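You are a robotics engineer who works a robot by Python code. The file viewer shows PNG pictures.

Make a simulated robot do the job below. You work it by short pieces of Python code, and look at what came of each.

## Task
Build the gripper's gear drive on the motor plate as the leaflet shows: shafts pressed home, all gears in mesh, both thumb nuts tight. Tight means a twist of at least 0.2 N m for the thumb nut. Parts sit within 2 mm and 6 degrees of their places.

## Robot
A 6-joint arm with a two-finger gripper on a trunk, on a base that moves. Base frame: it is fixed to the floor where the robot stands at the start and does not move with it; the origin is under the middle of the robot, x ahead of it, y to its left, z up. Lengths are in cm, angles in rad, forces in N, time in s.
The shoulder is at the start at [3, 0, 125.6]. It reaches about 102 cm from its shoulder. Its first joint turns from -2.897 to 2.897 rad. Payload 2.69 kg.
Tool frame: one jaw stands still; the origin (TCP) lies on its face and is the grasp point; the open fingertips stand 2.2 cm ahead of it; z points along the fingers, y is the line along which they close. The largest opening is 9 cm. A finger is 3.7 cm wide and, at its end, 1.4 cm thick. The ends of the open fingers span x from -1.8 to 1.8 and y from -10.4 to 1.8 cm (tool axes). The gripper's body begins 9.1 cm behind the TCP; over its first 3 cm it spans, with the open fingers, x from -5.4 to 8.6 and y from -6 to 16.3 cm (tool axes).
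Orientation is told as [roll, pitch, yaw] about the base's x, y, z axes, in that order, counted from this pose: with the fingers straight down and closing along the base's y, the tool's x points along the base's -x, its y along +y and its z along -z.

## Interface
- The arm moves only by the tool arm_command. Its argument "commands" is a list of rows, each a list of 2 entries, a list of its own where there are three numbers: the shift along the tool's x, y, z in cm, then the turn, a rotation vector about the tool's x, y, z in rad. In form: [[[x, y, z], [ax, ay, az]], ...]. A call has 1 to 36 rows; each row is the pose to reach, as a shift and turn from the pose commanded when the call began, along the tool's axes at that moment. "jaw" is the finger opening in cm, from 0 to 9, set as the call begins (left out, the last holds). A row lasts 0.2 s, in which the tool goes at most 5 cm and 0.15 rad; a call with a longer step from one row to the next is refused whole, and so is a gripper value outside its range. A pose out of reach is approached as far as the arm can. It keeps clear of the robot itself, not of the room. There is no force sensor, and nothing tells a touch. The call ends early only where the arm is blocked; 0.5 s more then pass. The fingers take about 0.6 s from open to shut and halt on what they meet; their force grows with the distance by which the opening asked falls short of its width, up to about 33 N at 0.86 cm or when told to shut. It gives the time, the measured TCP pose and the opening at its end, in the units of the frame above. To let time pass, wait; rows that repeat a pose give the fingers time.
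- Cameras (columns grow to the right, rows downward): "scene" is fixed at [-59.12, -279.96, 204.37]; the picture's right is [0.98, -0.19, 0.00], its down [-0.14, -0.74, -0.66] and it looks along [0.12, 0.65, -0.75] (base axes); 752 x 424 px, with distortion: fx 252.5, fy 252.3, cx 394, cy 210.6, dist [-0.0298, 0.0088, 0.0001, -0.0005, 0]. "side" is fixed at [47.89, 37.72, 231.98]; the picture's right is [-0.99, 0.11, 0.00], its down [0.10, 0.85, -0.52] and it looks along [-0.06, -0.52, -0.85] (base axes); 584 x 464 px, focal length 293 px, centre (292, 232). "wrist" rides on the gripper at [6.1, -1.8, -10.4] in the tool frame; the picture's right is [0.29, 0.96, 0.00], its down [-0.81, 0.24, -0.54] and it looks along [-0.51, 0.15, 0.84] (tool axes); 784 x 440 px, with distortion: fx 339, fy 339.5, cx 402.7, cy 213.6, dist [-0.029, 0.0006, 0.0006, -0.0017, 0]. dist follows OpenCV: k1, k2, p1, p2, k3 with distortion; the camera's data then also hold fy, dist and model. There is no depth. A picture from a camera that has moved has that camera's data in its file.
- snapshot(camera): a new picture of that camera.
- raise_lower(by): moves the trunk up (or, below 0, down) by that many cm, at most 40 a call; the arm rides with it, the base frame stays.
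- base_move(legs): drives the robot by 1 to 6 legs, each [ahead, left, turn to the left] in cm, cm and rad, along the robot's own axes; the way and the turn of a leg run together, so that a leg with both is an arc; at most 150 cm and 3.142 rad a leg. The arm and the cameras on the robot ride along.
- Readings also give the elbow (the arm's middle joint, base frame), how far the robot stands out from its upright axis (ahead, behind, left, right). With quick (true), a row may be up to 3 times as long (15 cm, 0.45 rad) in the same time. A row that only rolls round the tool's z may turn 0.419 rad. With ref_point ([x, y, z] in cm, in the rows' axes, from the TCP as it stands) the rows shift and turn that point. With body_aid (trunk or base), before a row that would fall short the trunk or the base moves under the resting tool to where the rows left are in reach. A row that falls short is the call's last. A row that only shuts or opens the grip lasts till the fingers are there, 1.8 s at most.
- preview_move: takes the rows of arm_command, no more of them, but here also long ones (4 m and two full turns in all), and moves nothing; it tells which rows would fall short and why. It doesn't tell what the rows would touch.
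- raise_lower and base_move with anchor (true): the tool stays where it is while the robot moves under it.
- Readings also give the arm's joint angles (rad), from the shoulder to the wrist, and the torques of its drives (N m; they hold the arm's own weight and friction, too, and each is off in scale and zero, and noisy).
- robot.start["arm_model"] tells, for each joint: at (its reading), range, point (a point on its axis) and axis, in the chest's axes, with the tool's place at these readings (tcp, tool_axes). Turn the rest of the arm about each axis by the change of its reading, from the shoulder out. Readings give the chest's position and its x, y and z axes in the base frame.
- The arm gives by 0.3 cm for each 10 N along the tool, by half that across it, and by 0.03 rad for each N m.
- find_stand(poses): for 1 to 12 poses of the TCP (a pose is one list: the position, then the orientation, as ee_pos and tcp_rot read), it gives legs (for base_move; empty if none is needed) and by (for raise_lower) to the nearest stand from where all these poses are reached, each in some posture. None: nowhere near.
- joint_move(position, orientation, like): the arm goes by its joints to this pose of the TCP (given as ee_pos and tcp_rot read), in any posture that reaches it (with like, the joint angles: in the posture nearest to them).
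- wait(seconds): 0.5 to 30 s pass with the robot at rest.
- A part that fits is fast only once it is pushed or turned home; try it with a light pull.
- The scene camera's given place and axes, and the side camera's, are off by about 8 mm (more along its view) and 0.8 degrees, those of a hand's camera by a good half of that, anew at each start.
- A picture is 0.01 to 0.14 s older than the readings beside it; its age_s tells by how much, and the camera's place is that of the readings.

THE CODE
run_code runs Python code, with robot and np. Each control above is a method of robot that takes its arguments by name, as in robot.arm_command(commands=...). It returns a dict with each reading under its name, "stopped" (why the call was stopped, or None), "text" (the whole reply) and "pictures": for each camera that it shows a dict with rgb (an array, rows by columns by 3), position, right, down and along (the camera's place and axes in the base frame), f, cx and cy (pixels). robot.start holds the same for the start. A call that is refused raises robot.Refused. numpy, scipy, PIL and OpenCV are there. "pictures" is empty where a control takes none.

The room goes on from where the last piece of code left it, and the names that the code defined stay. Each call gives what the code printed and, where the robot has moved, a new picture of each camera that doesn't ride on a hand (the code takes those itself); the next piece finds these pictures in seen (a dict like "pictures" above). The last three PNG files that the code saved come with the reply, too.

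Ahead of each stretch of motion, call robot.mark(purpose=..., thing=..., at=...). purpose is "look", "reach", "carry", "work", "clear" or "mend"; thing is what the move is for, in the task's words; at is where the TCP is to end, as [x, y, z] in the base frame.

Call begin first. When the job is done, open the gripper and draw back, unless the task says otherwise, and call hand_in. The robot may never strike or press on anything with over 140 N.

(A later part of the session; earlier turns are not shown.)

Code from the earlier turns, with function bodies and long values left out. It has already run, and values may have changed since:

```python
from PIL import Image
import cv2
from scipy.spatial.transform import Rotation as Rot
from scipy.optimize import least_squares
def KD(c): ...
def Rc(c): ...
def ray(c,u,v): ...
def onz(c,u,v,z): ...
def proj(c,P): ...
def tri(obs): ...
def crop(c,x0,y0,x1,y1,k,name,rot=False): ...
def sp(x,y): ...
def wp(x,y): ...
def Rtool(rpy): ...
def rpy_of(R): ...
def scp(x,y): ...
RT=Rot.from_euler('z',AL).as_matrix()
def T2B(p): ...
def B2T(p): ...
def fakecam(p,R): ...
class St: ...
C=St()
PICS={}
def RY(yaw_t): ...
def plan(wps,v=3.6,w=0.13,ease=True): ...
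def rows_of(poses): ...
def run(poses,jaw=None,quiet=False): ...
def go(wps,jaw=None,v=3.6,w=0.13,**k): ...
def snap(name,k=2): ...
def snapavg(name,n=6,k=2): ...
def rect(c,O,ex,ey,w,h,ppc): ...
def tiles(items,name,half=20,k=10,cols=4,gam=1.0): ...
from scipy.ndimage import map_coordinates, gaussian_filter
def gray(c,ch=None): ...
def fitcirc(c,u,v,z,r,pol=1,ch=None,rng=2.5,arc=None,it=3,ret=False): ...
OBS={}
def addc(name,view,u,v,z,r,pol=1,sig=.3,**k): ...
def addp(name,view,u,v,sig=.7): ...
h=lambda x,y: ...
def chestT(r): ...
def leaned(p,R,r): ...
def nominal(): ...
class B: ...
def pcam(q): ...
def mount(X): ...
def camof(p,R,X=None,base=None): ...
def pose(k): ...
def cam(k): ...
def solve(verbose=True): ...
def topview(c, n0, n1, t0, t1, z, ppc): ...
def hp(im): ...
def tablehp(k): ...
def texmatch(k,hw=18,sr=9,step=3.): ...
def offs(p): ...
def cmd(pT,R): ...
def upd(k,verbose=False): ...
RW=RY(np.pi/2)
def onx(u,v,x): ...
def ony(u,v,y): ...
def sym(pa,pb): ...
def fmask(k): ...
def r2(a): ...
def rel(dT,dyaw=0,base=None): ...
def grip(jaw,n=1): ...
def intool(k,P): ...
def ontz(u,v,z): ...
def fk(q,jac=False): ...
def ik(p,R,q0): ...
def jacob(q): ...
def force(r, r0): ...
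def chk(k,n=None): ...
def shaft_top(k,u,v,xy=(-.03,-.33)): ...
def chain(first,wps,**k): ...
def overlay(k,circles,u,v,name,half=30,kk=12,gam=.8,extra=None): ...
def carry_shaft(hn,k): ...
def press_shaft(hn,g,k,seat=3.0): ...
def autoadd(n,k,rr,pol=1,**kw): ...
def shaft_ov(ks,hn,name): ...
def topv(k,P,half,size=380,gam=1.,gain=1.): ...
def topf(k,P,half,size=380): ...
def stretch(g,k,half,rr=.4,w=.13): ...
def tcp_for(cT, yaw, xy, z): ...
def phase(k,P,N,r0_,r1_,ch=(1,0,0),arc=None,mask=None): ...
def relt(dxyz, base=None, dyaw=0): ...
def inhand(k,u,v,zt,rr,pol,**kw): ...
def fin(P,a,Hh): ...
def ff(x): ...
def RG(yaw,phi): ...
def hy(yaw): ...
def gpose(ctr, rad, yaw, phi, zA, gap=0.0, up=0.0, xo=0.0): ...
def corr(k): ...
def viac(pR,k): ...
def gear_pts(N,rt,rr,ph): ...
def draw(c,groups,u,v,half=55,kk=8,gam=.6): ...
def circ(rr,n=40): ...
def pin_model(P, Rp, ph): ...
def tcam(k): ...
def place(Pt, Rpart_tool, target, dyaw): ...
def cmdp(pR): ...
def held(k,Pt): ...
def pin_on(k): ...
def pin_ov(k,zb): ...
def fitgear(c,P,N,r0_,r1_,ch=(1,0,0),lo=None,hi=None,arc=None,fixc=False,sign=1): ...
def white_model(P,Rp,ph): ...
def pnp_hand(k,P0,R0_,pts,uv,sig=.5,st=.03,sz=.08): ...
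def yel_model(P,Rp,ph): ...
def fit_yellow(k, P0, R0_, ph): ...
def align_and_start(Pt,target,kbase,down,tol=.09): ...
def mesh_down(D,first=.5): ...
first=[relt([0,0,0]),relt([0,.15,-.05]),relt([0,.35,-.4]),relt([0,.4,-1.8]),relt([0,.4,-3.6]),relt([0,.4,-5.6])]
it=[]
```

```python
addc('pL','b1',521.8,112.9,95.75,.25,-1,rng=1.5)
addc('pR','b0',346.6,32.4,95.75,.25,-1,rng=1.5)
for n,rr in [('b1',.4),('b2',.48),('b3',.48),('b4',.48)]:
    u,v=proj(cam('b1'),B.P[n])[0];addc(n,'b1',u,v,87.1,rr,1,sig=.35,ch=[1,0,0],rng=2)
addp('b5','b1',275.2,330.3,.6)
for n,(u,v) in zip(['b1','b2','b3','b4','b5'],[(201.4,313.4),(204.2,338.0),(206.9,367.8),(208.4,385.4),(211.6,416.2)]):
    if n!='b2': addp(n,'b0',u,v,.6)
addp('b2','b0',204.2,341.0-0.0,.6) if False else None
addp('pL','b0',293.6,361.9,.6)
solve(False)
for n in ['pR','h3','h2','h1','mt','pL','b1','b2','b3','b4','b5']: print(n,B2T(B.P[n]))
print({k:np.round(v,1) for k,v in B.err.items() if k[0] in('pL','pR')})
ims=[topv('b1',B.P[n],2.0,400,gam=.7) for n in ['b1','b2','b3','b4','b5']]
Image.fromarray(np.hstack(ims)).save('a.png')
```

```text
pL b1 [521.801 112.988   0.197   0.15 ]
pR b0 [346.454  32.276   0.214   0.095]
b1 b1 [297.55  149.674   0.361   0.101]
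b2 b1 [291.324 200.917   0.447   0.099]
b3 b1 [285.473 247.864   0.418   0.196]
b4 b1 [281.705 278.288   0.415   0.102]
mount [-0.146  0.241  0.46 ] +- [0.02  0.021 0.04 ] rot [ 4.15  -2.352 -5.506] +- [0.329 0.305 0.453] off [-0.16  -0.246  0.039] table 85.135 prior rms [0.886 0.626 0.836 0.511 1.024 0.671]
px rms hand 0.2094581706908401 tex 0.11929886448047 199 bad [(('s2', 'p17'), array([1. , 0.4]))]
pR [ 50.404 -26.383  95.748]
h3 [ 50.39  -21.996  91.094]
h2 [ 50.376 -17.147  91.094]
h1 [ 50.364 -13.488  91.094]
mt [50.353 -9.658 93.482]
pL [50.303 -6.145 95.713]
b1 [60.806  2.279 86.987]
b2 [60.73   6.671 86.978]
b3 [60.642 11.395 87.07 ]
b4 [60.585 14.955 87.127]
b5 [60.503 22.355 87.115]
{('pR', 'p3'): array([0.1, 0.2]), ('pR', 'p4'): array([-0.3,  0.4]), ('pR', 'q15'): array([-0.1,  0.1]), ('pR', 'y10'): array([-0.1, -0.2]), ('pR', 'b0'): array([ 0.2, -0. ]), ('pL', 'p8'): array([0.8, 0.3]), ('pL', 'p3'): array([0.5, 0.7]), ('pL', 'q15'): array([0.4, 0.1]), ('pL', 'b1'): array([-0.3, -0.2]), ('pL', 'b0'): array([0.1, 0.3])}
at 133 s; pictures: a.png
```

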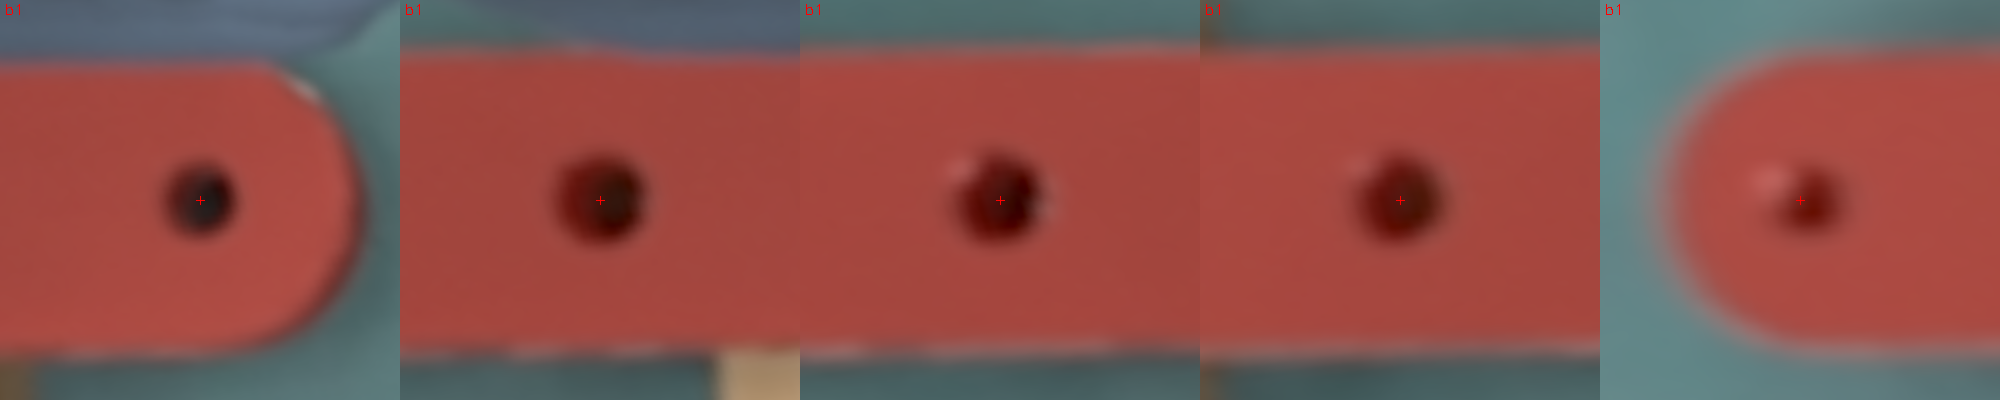

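```python
def gridview(k,ctrT,half,size=900,gam=.7,step=1):
    im=topv(k,T2B(ctrT),half,size,gam=gam);s=size/2/half
    for t in np.arange(np.ceil(ctrT[1]-half),ctrT[1]+half,step):
        x=int(size/2-(t-ctrT[1])*s);cv2.line(im,(x,0),(x,10),(255,255,0),1);cv2.putText(im,'%g'%t,(x-8,24),0,.4,(255,255,0),1)
    for n in np.arange(np.ceil(ctrT[0]-half),ctrT[0]+half,step):
        y=int(size/2-(n-ctrT[0])*s);cv2.line(im,(0,y),(10,y),(255,255,0),1);cv2.putText(im,'%g'%n,(12,y+4),0,.4,(255,255,0),1)
    return im
Image.fromarray(np.hstack([gridview('b1',[60.6,17,86.3],8),gridview('b0',[60.6,17,86.3],8)])).save('a.png')
```

```text
at 133 s; pictures: a.png
```

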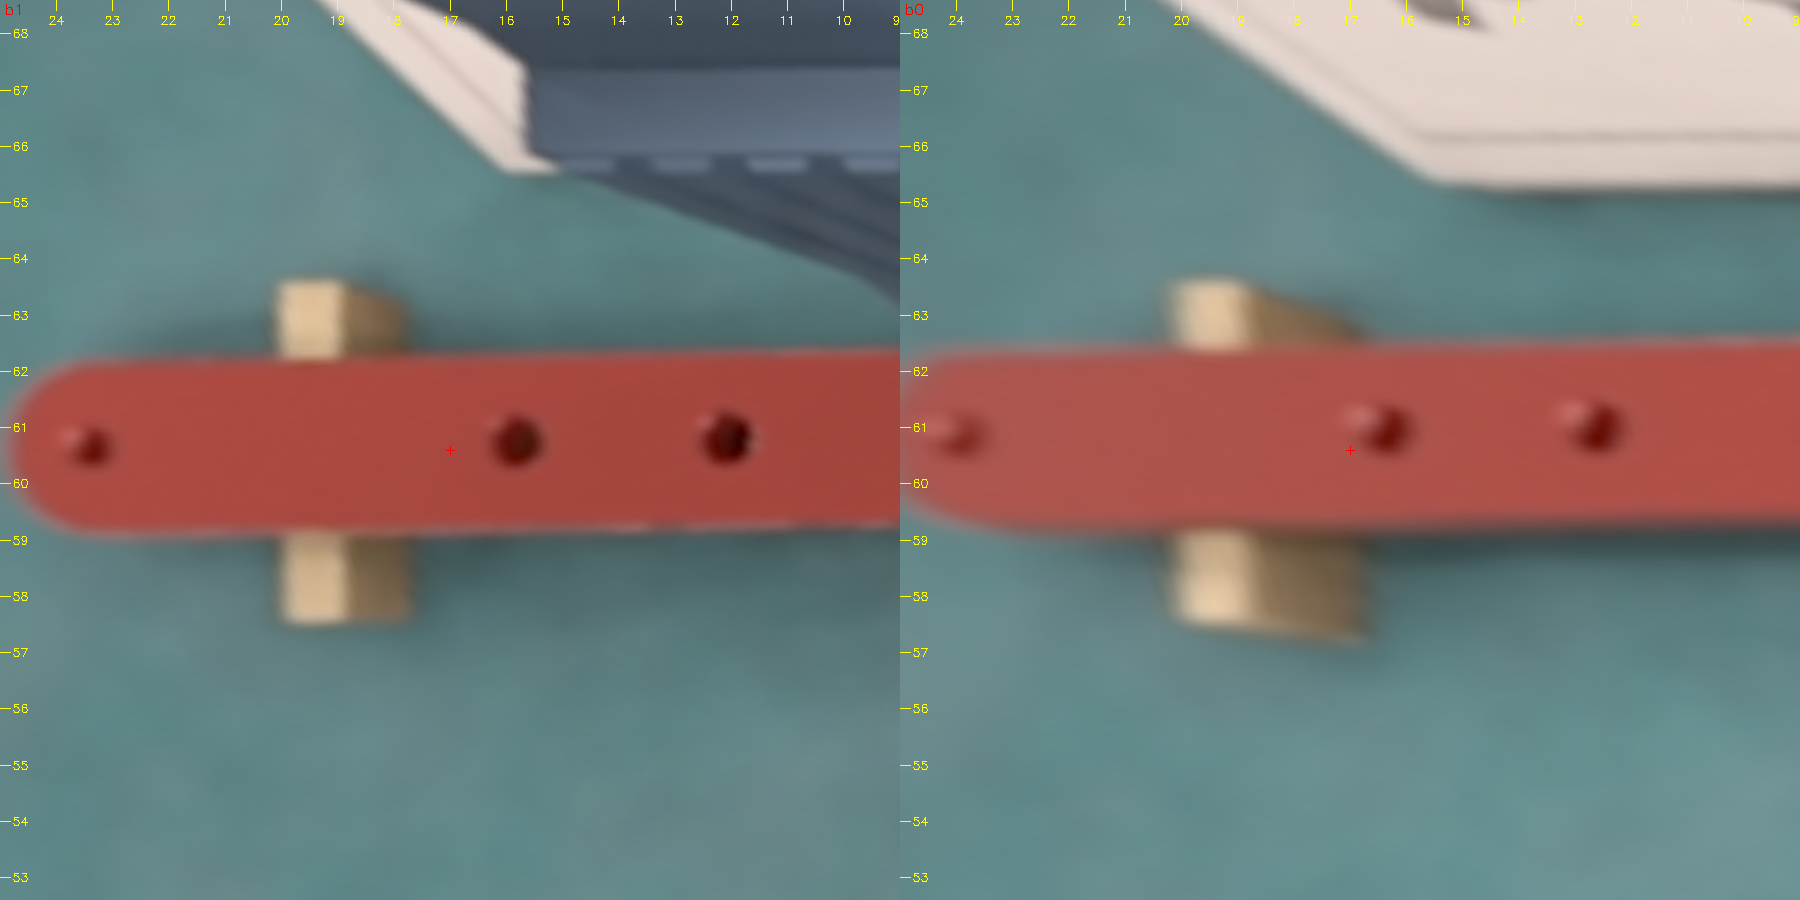

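```python
Rb=RY(np.pi/2+.015)
r=go([cmd([58.0,11,96],Rb),cmd([58.7,15.6,91.5],Rb)])
c=snapavg('b2',k=2);upd('b2')
it=[]
for k in ['b2']:
    for n in ['b3','b4','b5']:
        u,v=proj(cam(k),B.P[n])[0]
        if 0<u<784 and 0<v<440: it.append((k,u,v))
tiles(it,'a.png',half=25,k=10,cols=3,gam=.7)
```

```text
t=135.8 T-pos [58.681 15.564 91.72 ] meas-cmd [-0.025  0.027  0.122] rot [-0.003 -0.002 -0.004] jaw 4.39 stopped None
   q [-0.716, 1.025, 0.0, 1.471, 0.002, 0.637, -0.874] tau [0.45, -19.97, -1.3, -7.43, 0.02, 0.09, -0.09] chest z 125.54
b2 matches 21 [ 0.014 -0.109]
mount [-0.144  0.239  0.461] +- [0.02 0.02 0.04] rot [ 4.153 -2.358 -5.362] +- [0.319 0.287 0.426] off [-0.158 -0.25   0.047] table 85.132 prior rms [0.887 0.631 0.836 0.514 1.05  0.672]
px rms hand 0.2096990942825419 tex 0.12121501664003631 200 bad [(('s2', 'p17'), array([1. , 0.4]))]
pose b2 [58.737 15.632 91.713] tilt [ 0.002 -0.002  0.014]
at 136 s; pictures: scene, side, b2.png, a.png
```

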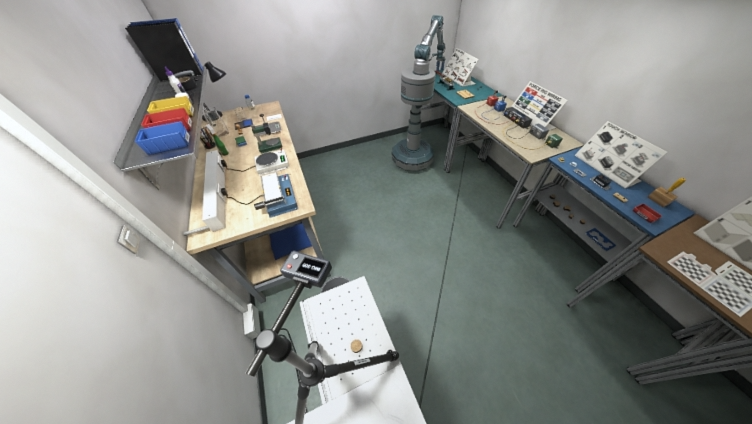

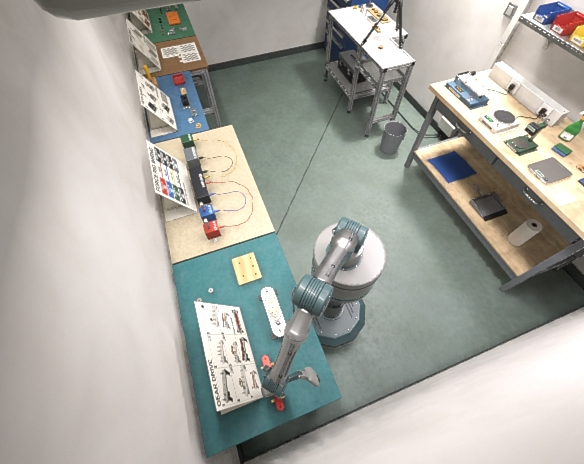

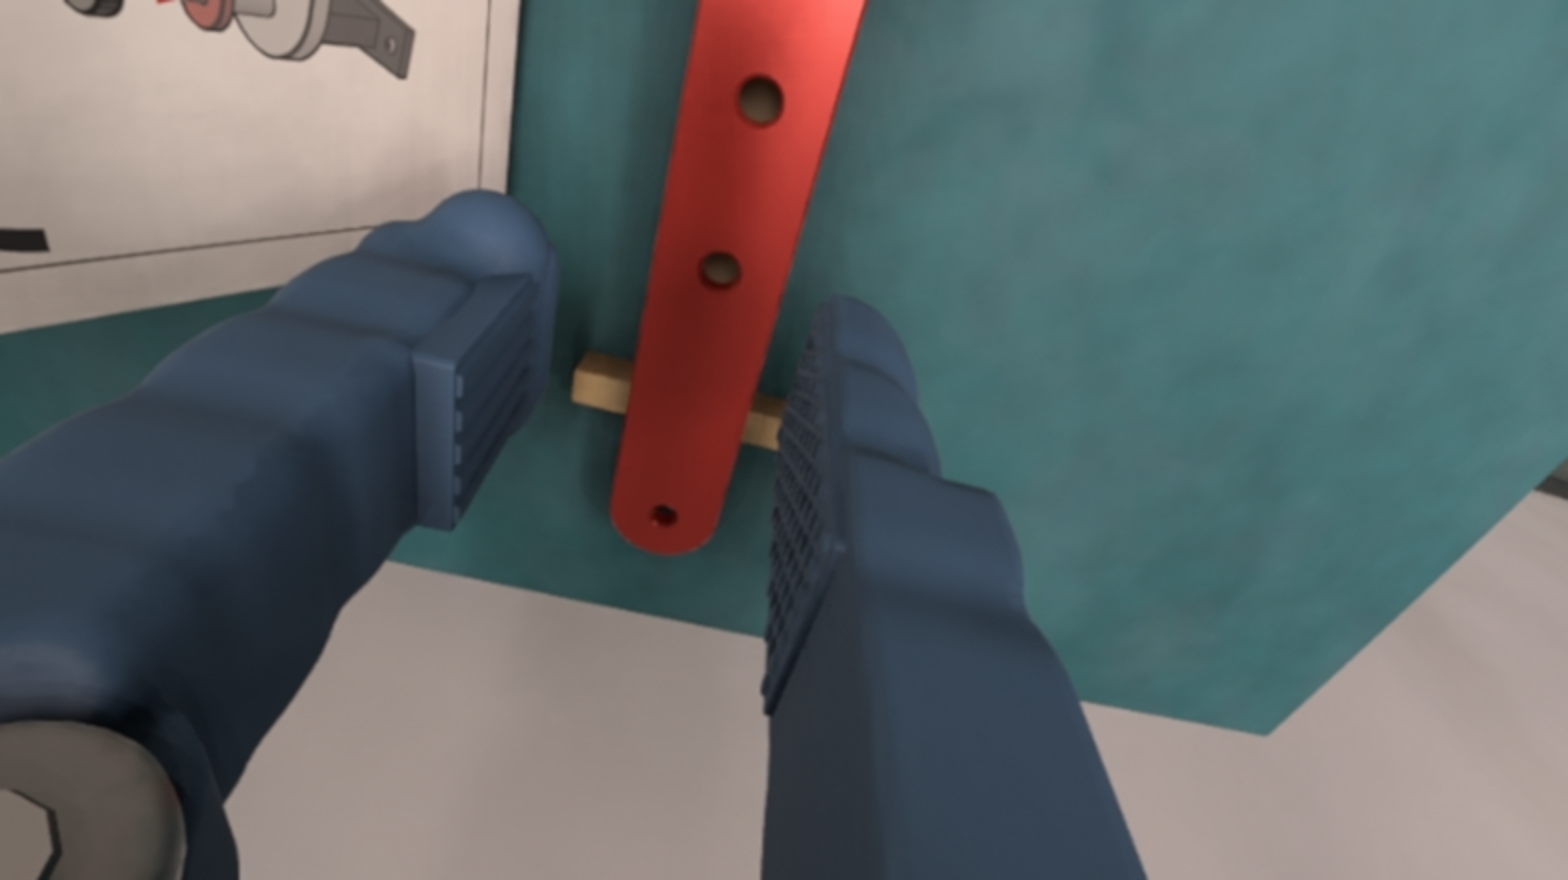

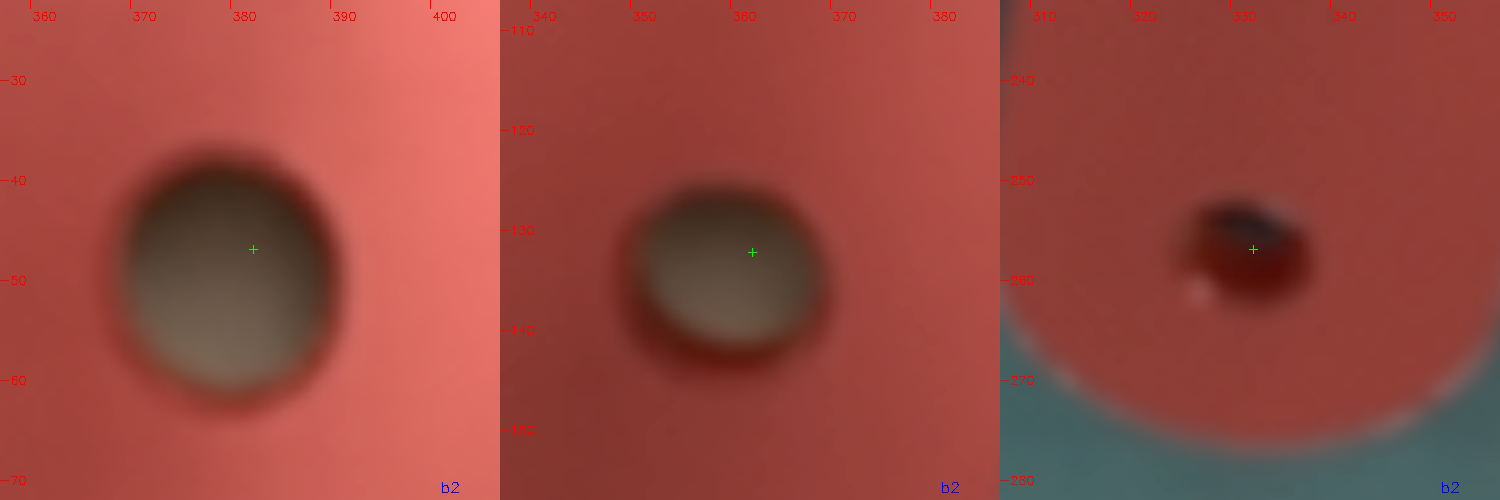

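```python
addc('b3','b2',379.4,50.2,87.0,.5,1,sig=.3,ch=[1,0,0],rng=2)
addc('b4','b2',359.4,135.0,87.0,.5,1,sig=.3,ch=[1,0,0],rng=2)
addp('b5','b2',331.3,257.7,.5)
solve(False)
for n in ['b1','b2','b3','b4','b5']: print(n,B2T(B.P[n]),{k[1]:np.round(v,1).tolist() for k,v in B.err.items() if k[0]==n})
print(B2T(pose('b2')[0]))
Image.fromarray(np.hstack([gridview('b2',[60.6,17,87.0],8),gridview('b1',[60.6,17,87.0],8)])).save('a.png')
```

```text
b3 b2 [380.173  50.61    0.473   0.342]
b4 b2 [359.392 135.999   0.503   0.214]
mount [-0.144  0.24   0.46 ] +- [0.02 0.02 0.04] rot [ 4.134 -2.378 -5.399] +- [0.318 0.286 0.424] off [-0.159 -0.25   0.047] table 85.132 prior rms [0.888 0.629 0.838 0.513 1.048 0.672]
px rms hand 0.2238497139422758 tex 0.12178441589728095 200 bad [(('s2', 'p17'), array([1. , 0.4]))]
b1 [60.813  2.293 86.971] {'p2': [-0.1, 0.1], 'p3': [-0.2, -0.0], 'b1': [0.0, -0.0], 'b0': [0.0, 0.0]}
b2 [60.737  6.692 86.961] {'p2': [0.0, 0.1], 'p3': [-0.1, -0.1], 'b1': [0.0, -0.0]}
b3 [60.683 11.569 86.913] {'p2': [0.0, 0.4], 'p3': [-0.1, -0.4], 'b1': [-0.0, 0.2], 'b0': [0.1, -0.5], 'b2': [0.0, -0.0]}
b4 [60.654 15.234 86.924] {'p2': [-0.2, 0.2], 'p3': [-0.5, -0.2], 'p8': [0.3, -0.6], 'b1': [-0.3, 0.4], 'b0': [0.2, -0.4], 'b2': [0.1, -0.0]}
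b5 [60.534 22.478 87.045] {'p2': [-0.4, 0.2], 'p8': [0.1, -0.1], 'b1': [-0.0, -0.1], 'b0': [-0.2, -0.0], 'b2': [0.1, 0.0]}
[58.729 15.63  91.701]
at 136 s; pictures: a.png
```

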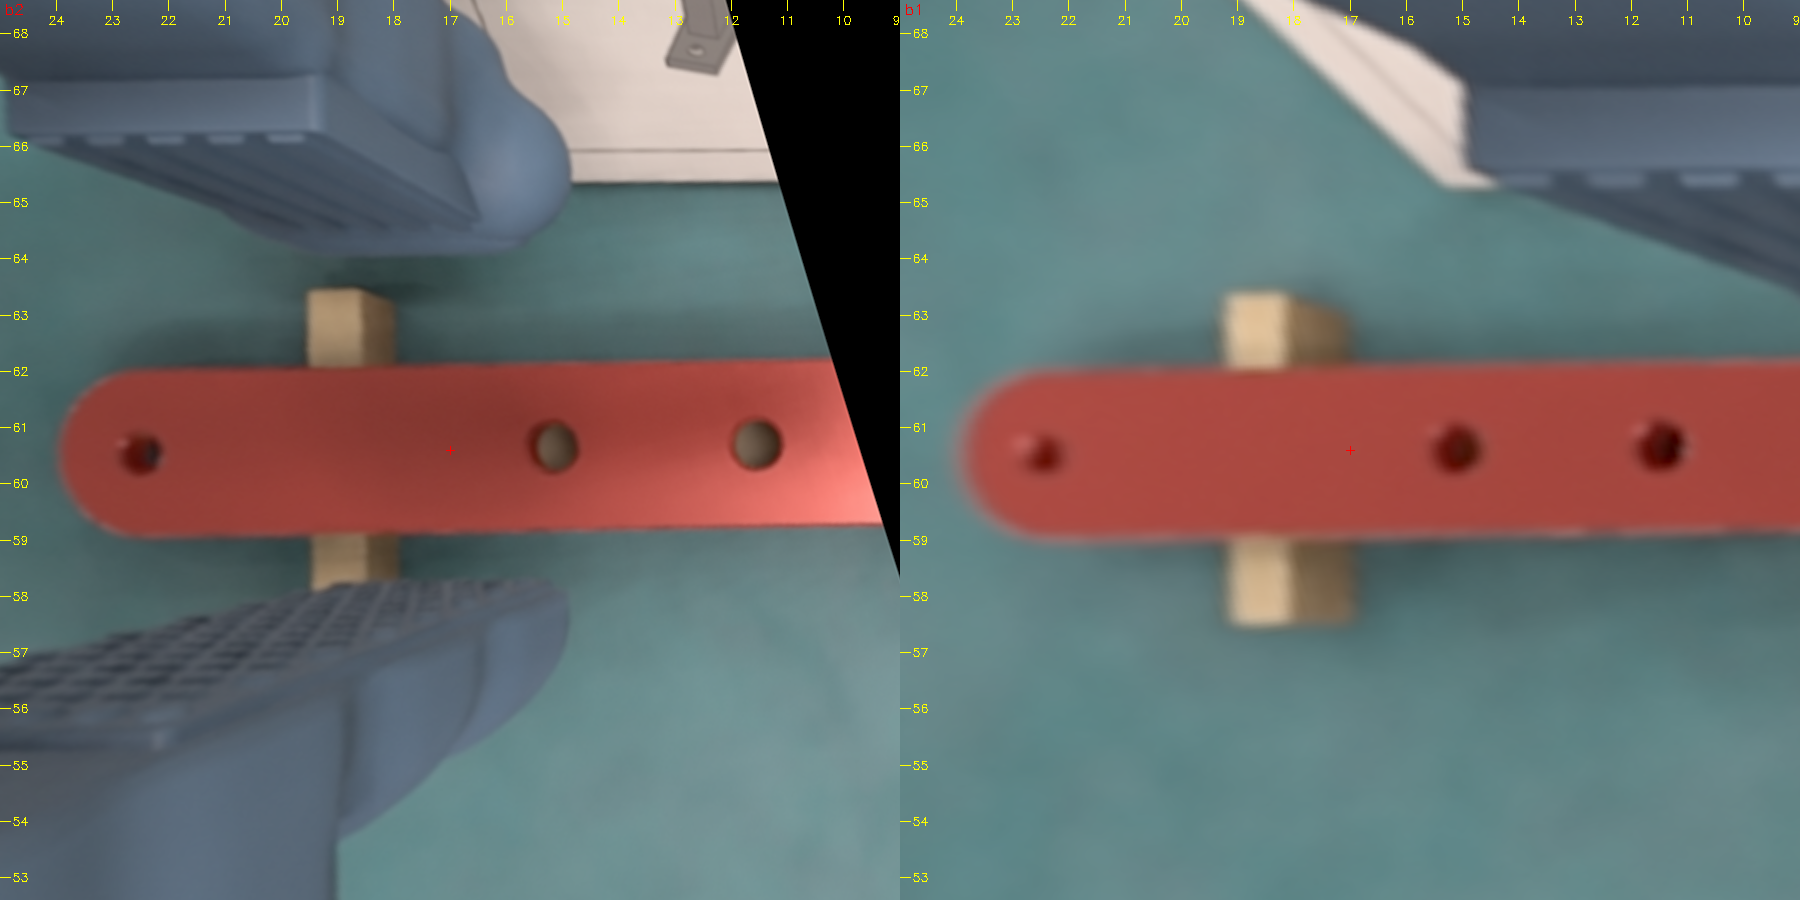

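```python
yawb=np.pi/2+.014;phib=np.radians(2.5)
ctrb=T2B([60.625,16.2,86.94])
g1=viac(gpose(ctrb,1.5,yawb,phib,.57,gap=.35,up=2.6),'b2');g2=viac(gpose(ctrb,1.5,yawb,phib,.57,gap=.3,up=.9),'b2');g3=viac(gpose(ctrb,1.5,yawb,phib,.57,gap=.1,up=0.03),'b2')
print(B2T(g3[0]))
r0=C.last
r=go([g1,g2,g3],v=1.4)
print('F',force(r,r0))
c=snapavg('b3',k=2);upd('b3')
print('edge top in tool',intool('b3',ctrb+hy(yawb)*1.5),'tip z',held('b3',np.array([0,.07,2.2]))[2]-B.zt)
for n in ['b3','b4','b5']: print(n,proj(cam('b3'),B.P[n])[0])
```

```text
[59.097 16.087 87.433]
t=137.2 T-pos [58.953 16.084 87.36 ] meas-cmd [-0.144 -0.002 -0.073] rot [-0.003 -0.003 -0.004] jaw 4.35 stopped None
   q [-0.71, 1.133, 0.0, 1.375, 0.04, 0.663, -0.911] tau [0.17, -20.92, -1.04, -7.45, 0.04, 0.0, -0.1] chest z 125.54
F [ 0.244 -0.294 -1.153]
b3 matches 22 [-0.106  0.046]
mount [-0.145  0.242  0.459] +- [0.02 0.02 0.04] rot [ 4.124 -2.413 -5.522] +- [0.312 0.275 0.403] off [-0.161 -0.255  0.051] table 85.135 prior rms [0.888 0.636 0.84  0.512 1.055 0.687]
px rms hand 0.22376776336595539 tex 0.12385849079853983 204 bad [(('s2', 'p17'), array([1. , 0.4]))]
pose b3 [58.998 16.2   87.368] tilt [-0.001  0.041  0.013]
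edge top in tool [ 0.022 -0.144  0.422] tip z 0.03782762735248468
b3 [385.431  52.056]
b4 [356.551 167.672]
b5 [321.875 314.488]
at 137 s; pictures: scene, side, b3.png
```

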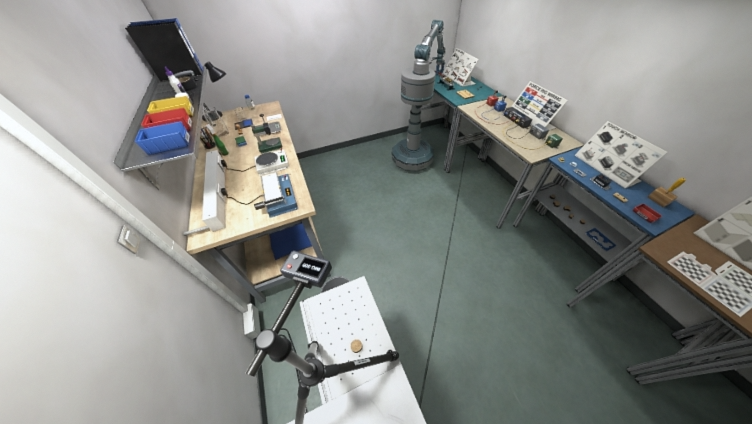

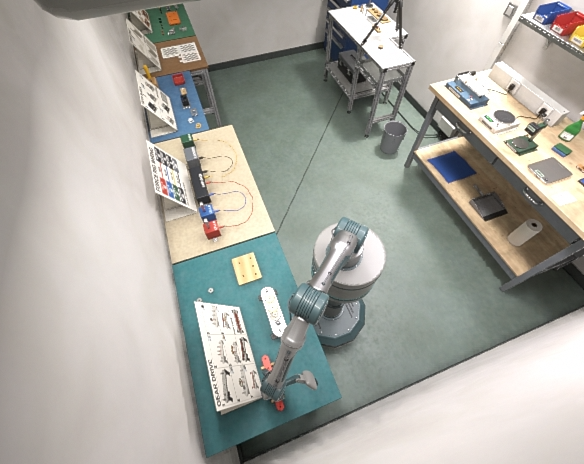

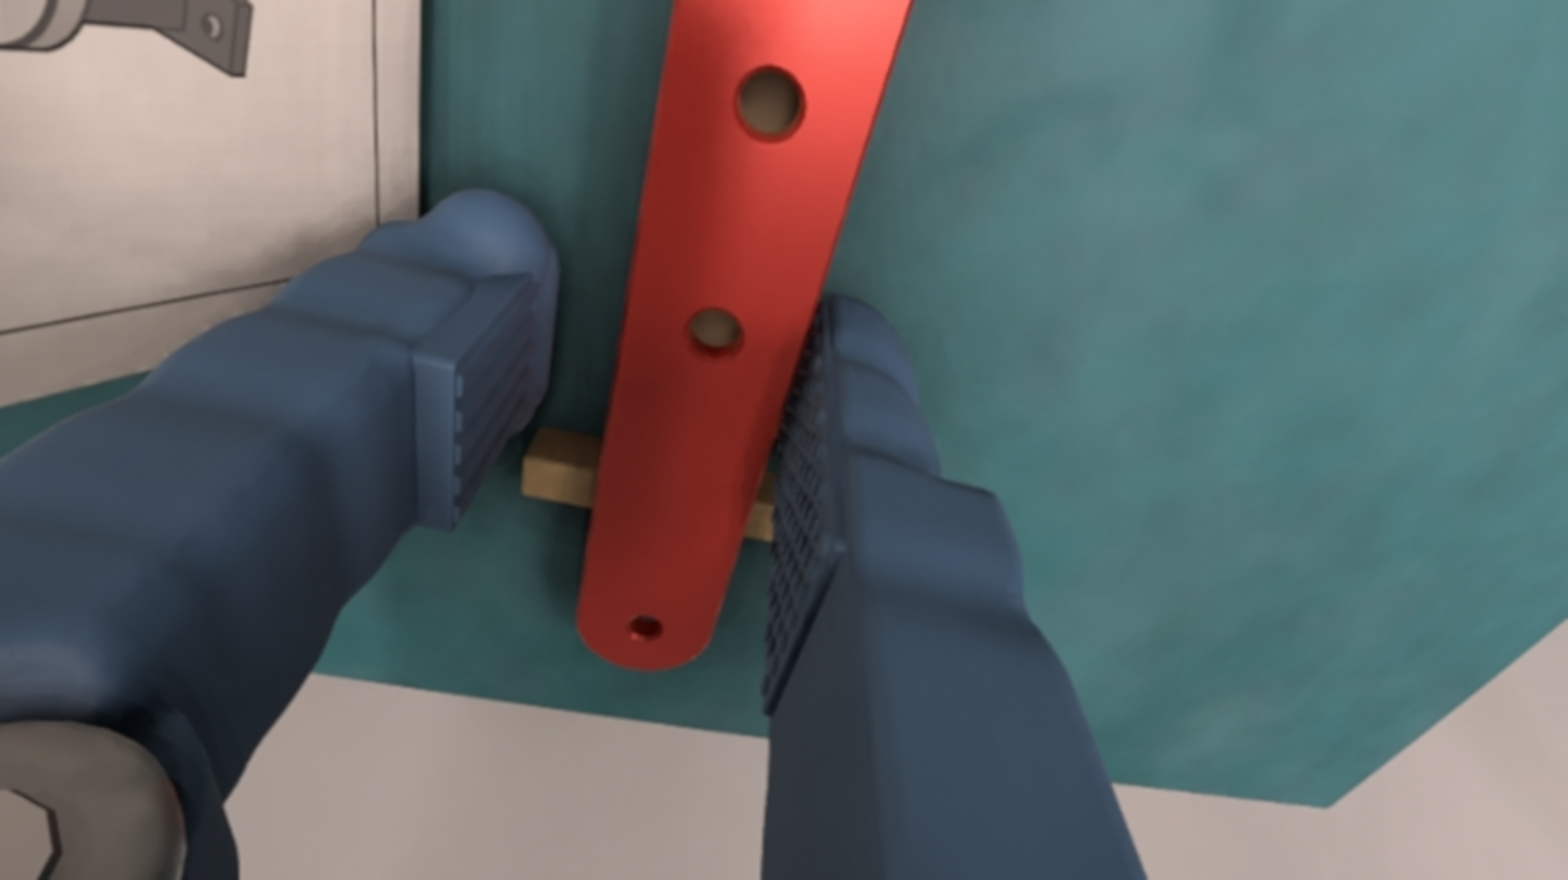

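```python
r0=C.last
r=run([relt([0,-.07,-.03]),relt([0,-.12,-.05]),relt([0,-.12,-.05])],jaw=2.3)
print('F',force(r,r0))
c=chk('b4');Image.fromarray(c['rgb']).resize((1568,880),Image.BICUBIC).save('a.png')
```

```text
t=138.6 T-pos [59.008 16.225 87.46 ] meas-cmd [-0.209  0.137 -0.023] rot [-0.006  0.001 -0.003] jaw 2.94 stopped None
   q [-0.709, 1.134, 0.0, 1.365, 0.042, 0.672, -0.913] tau [-0.11, -21.43, -1.26, -7.09, 0.04, 0.13, -0.01] chest z 125.54
F [ 0.851  0.257 -1.033]
b4 matches 22 [-0.186  0.075]
mount [-0.147  0.241  0.459] +- [0.02 0.02 0.04] rot [ 4.141 -2.462 -5.505] +- [0.309 0.271 0.392] off [-0.161 -0.255  0.051] table 85.137 prior rms [0.89  0.633 0.843 0.51  1.049 0.683]
px rms hand 0.2232691903874236 tex 0.12506927740817275 204 bad [(('s2', 'p17'), array([1. , 0.4]))]
pose b4 [59.169 16.201 87.416] tilt [-0.002  0.044  0.013]
at 139 s; pictures: scene, side, a.png
```

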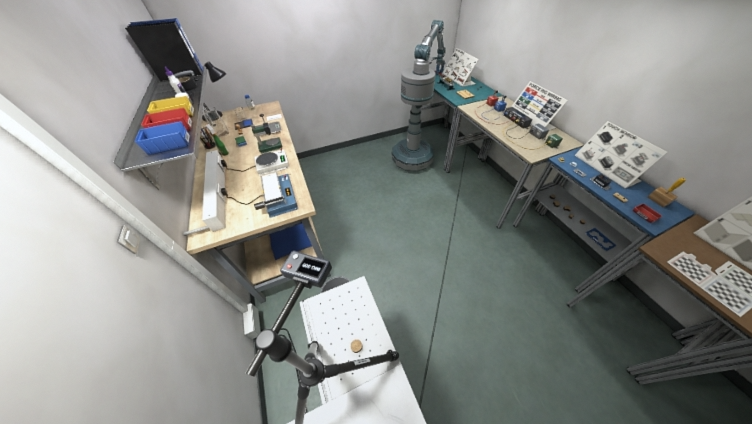

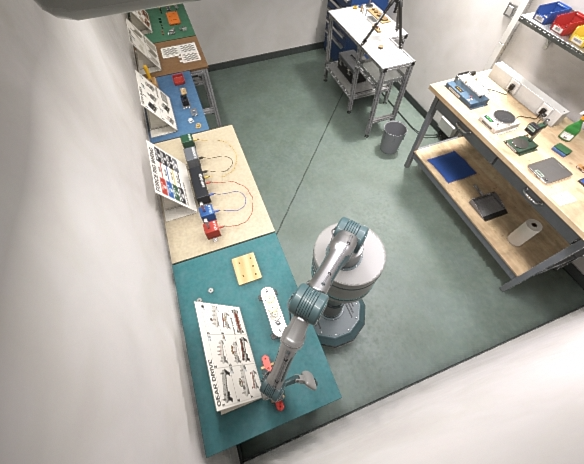

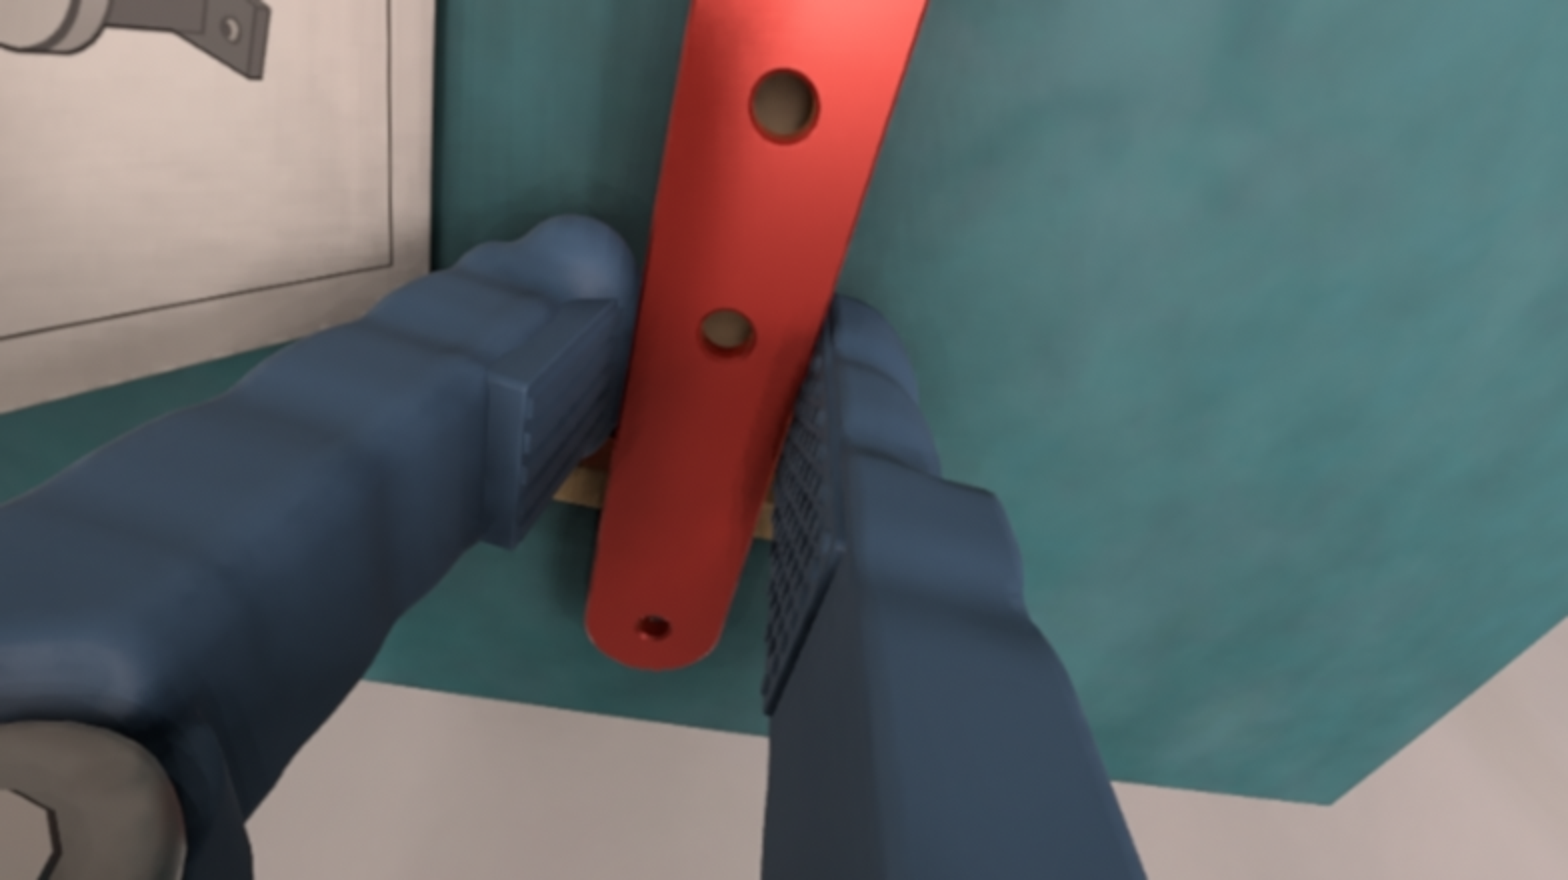

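```python
SB={'b1':-12.895,'b2':-8.508,'b3':-3.659,'b4':0.,'b5':7.343}
def barmodel(w=1.5,rh=.5,re=.39):
    P=[];N=[];G=[]
    for t in np.r_[np.arange(-5.2,-1.9,.2),np.arange(3.6,7.3,.25)]:
        for sg in (1,-1): P.append([sg*w,t,-.03]);N.append([sg,0,0]);G.append(0)
    for a in np.linspace(0,np.pi,24): P.append([w*np.cos(a),SB['b5']+w*np.sin(a),-.03]);N.append([np.cos(a),np.sin(a),0]);G.append(1)
    for g,(s,rr) in enumerate([(SB['b3'],rh),(0,rh),(SB['b5'],re)]):
        for a in np.arange(24)*np.pi/12: P.append([rr*np.cos(a),s+rr*np.sin(a),0]);N.append([-np.cos(a),-np.sin(a),0]);G.append(2+g)
    return np.array(P),np.array(N,float),np.array(G)
def barfit(k,p0,R0_,groups=(0,1,2,3),w=1.5,rh=.5,prior=(1,1,.1,.01,.01,.05),rng=3.,show=None,freew=False):
    # bar pose in the tool frame; edges: the red channel falls from the bar outward
    c=tcam(k);im=PICS[k]['f32'];g=im[...,0]-.9*im[...,1];P,N,G=barmodel(w,rh);m=np.isin(G,groups);P,N,G=P[m],N[m],G[m]
    x=np.zeros(8)
    def W(x,Q): return p0+R0_@x[:3]+Q@(R0_@Rot.from_rotvec(x[3:6]).as_matrix()).T
    def Px(x): return P+N*np.where(G<2,x[6],-x[7])[:,None]
    for it in range(4):
        uv=proj(c,W(x,Px(x)));T_=np.cross(N,[0,0,1.]);tg=proj(c,W(x,Px(x)+.02*T_))-uv;nn=np.c_[tg[:,1],-tg[:,0]];nn/=np.linalg.norm(nn,axis=1)[:,None]
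        nn*=np.sign(((proj(c,W(x,Px(x)+.02*N))-uv)*nn).sum(1))[:,None]
        s=np.arange(-rng,rng+.01,.1);S=uv[:,None]+s[None,:,None]*nn[:,None]
        f=lambda S:map_coordinates(g,[S[...,1],S[...,0]],order=3,mode='nearest')
        d=f(S-.6*nn[:,None])-f(S+.6*nn[:,None]);j=d.argmax(1);ok=(j>0)&(j<len(s)-1)&(d.max(1)>3)&(uv[:,1]>3)
        E=uv+s[j][:,None]*nn
        def res(x): return np.r_[(((proj(c,W(x,Px(x)))-E)*nn).sum(1))[ok]/.3,x[:6]/np.array(prior),x[6]/(.1 if freew else .001),x[7]/.1]
        so=least_squares(res,x,loss='soft_l1');x=so.x;rng=max(1.5,rng*.7)
    e=so.fun[:ok.sum()]*.3
    print(k,'fit',np.round(x,4),'n',ok.sum(),'res',[round(float(np.median(abs(e[G[ok]==q]))),2) for q in groups])
    pp=p0+R0_@x[:3];RR=R0_@Rot.from_rotvec(x[3:6]).as_matrix()
    if show:
        t=cv2.resize(PICS[k]['rgb'][:360,270:490],None,fx=3,fy=3,interpolation=cv2.INTER_CUBIC)
        for q in (proj(c,W(x,Px(x)))-[270,0]+.5)*3-.5: cv2.circle(t,(int(round(q[0])),int(round(q[1]))),1,(255,255,0),-1)
        Image.fromarray(t).save(show)
    return pp,RR
Rbw=Rot.from_euler('z',.014).as_matrix()@RT;pbw=T2B([60.64,15.2,86.94])
FB={}
for k in ['b2','b3','b4']:
    p,R=pose(k);pp,RR=barfit(k,R.T@(pbw-p),R.T@Rbw,prior=(1,1,1,.1,.1,.1),freew=True,show='a.png');FB[k]=(pp,RR)
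    print('   world',B2T(p+R@pp),'rot',np.round(Rot.from_matrix(RT.T@R@RR).as_rotvec(),4))
```

```text
b2 fit [ 0.017  0.021 -0.152  0.012 -0.032  0.002  0.008 -0.065] n 131 res [0.1, 0.1, 0.37, 0.16]
   world [60.657 15.221 86.788] rot [ 0.012 -0.032  0.016]
b3 fit [ 0.006 -0.017 -0.045  0.004 -0.017  0.002  0.    -0.059] n 130 res [0.18, 0.2, 0.41, 0.14]
   world [60.646 15.183 86.895] rot [ 0.004 -0.017  0.016]
b4 fit [-0.016 -0.029 -0.04   0.006 -0.018  0.     0.002 -0.054] n 129 res [0.19, 0.13, 0.19, 0.18]
   world [60.624 15.171 86.9  ] rot [ 0.006 -0.018  0.014]
at 139 s; pictures: a.png
```

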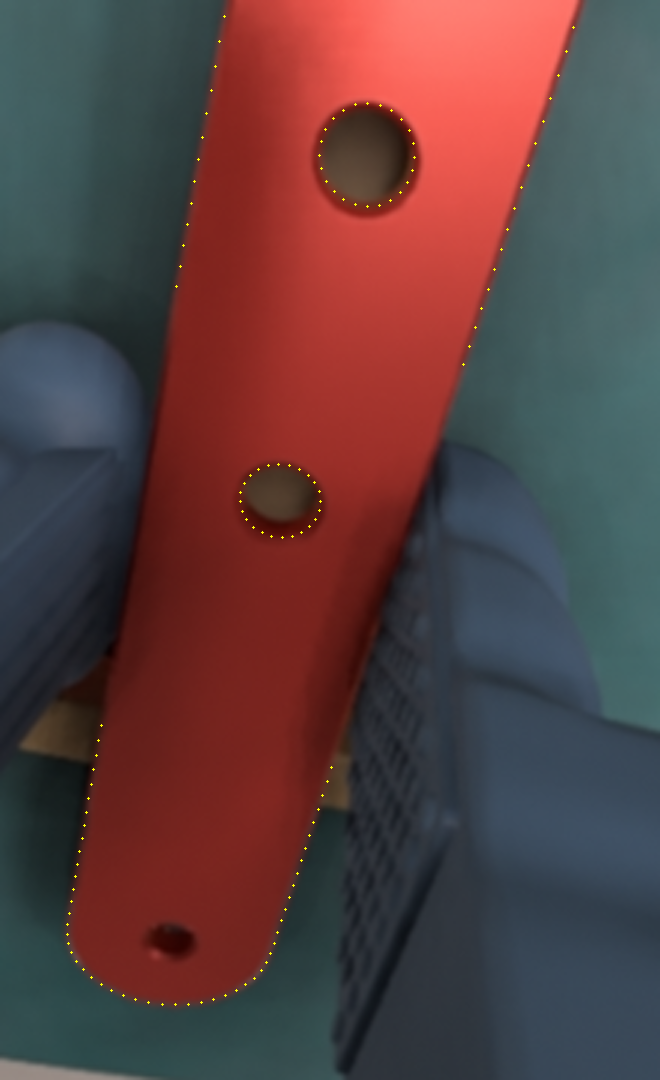

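```python
p,R=pose('b4');pB,RB=barfit('b4',R.T@(pbw-p),R.T@Rbw,prior=(1,1,.03,.002,.004,.1))
print('world',B2T(p+R@pB),np.round(Rot.from_matrix(RT.T@R@RB).as_rotvec(),4),'tool',pB)
H1=B.P['h1'].copy()
def bart(z,dyaw=.004,d=(0,0)): return place(pB,RB,np.r_[H1[:2],z]+T2B([d[0],d[1],0]),dyaw)
hov=cmdp(bart(97.3));print(B2T(hov[0]))
robot.mark(purpose="carry",thing="red bar",at=cmdp(bart(94.7))[0].tolist())
first=[rel([0,0,.4]),rel([0,0,1.6])]
mid=(hov[0]+T2B([7,19,0.3]),hov[1]);mid2=(hov[0]+T2B([2,4,2.4]),hov[1]);mid3=(hov[0]+[0,0,1.],hov[1])
r=run(chain(first,[rel([-.5,-1.5,6]),mid,mid2,mid3,hov],v=3.2))
c=snapavg('b5',k=2);upd('b5')
FB['b5']=barfit('b5',*FB['b4'],prior=(1,1,1,.1,.1,.1),freew=True)
```

```text
b4 fit [-0.014 -0.031 -0.031  0.005 -0.008  0.    -0.    -0.054] n 129 res [0.2, 0.1, 0.21, 0.19]
world [60.627 15.169 86.909] [ 0.005 -0.008  0.014] tool [ 1.051 -1.465  0.445]
[ 48.968 -12.528  97.797]
t=142.1 T-pos [ 48.913 -12.362  98.09 ] meas-cmd [-0.055  0.167  0.293] rot [-0.006 -0.003  0.002] jaw 2.94 stopped None
   q [-0.333, 0.606, 0.0, 2.243, 0.023, 0.337, -1.269] tau [-0.29, -13.54, -1.58, -4.95, 0.0, 0.11, -0.07] chest z 125.55
b5 matches 34 [-0.027  0.061]
mount [-0.146  0.241  0.459] +- [0.02 0.02 0.04] rot [ 4.15  -2.47  -5.514] +- [0.308 0.27  0.391] off [-0.161 -0.257  0.057] table 85.136 prior rms [0.887 0.631 0.839 0.509 1.057 0.689]
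px rms hand 0.22329194742479458 tex 0.12399989611682827 204 bad [(('s2', 'p17'), array([1. , 0.4]))]
pose b5 [ 48.921 -12.356  98.038] tilt [-0.009  0.049  0.005]
b5 fit [-0.013  0.036 -0.118  0.011 -0.001 -0.003 -0.007 -0.048] n 128 res [0.29, 0.1, 0.5, 0.3]
at 142 s; pictures: scene, side, b5.png
```

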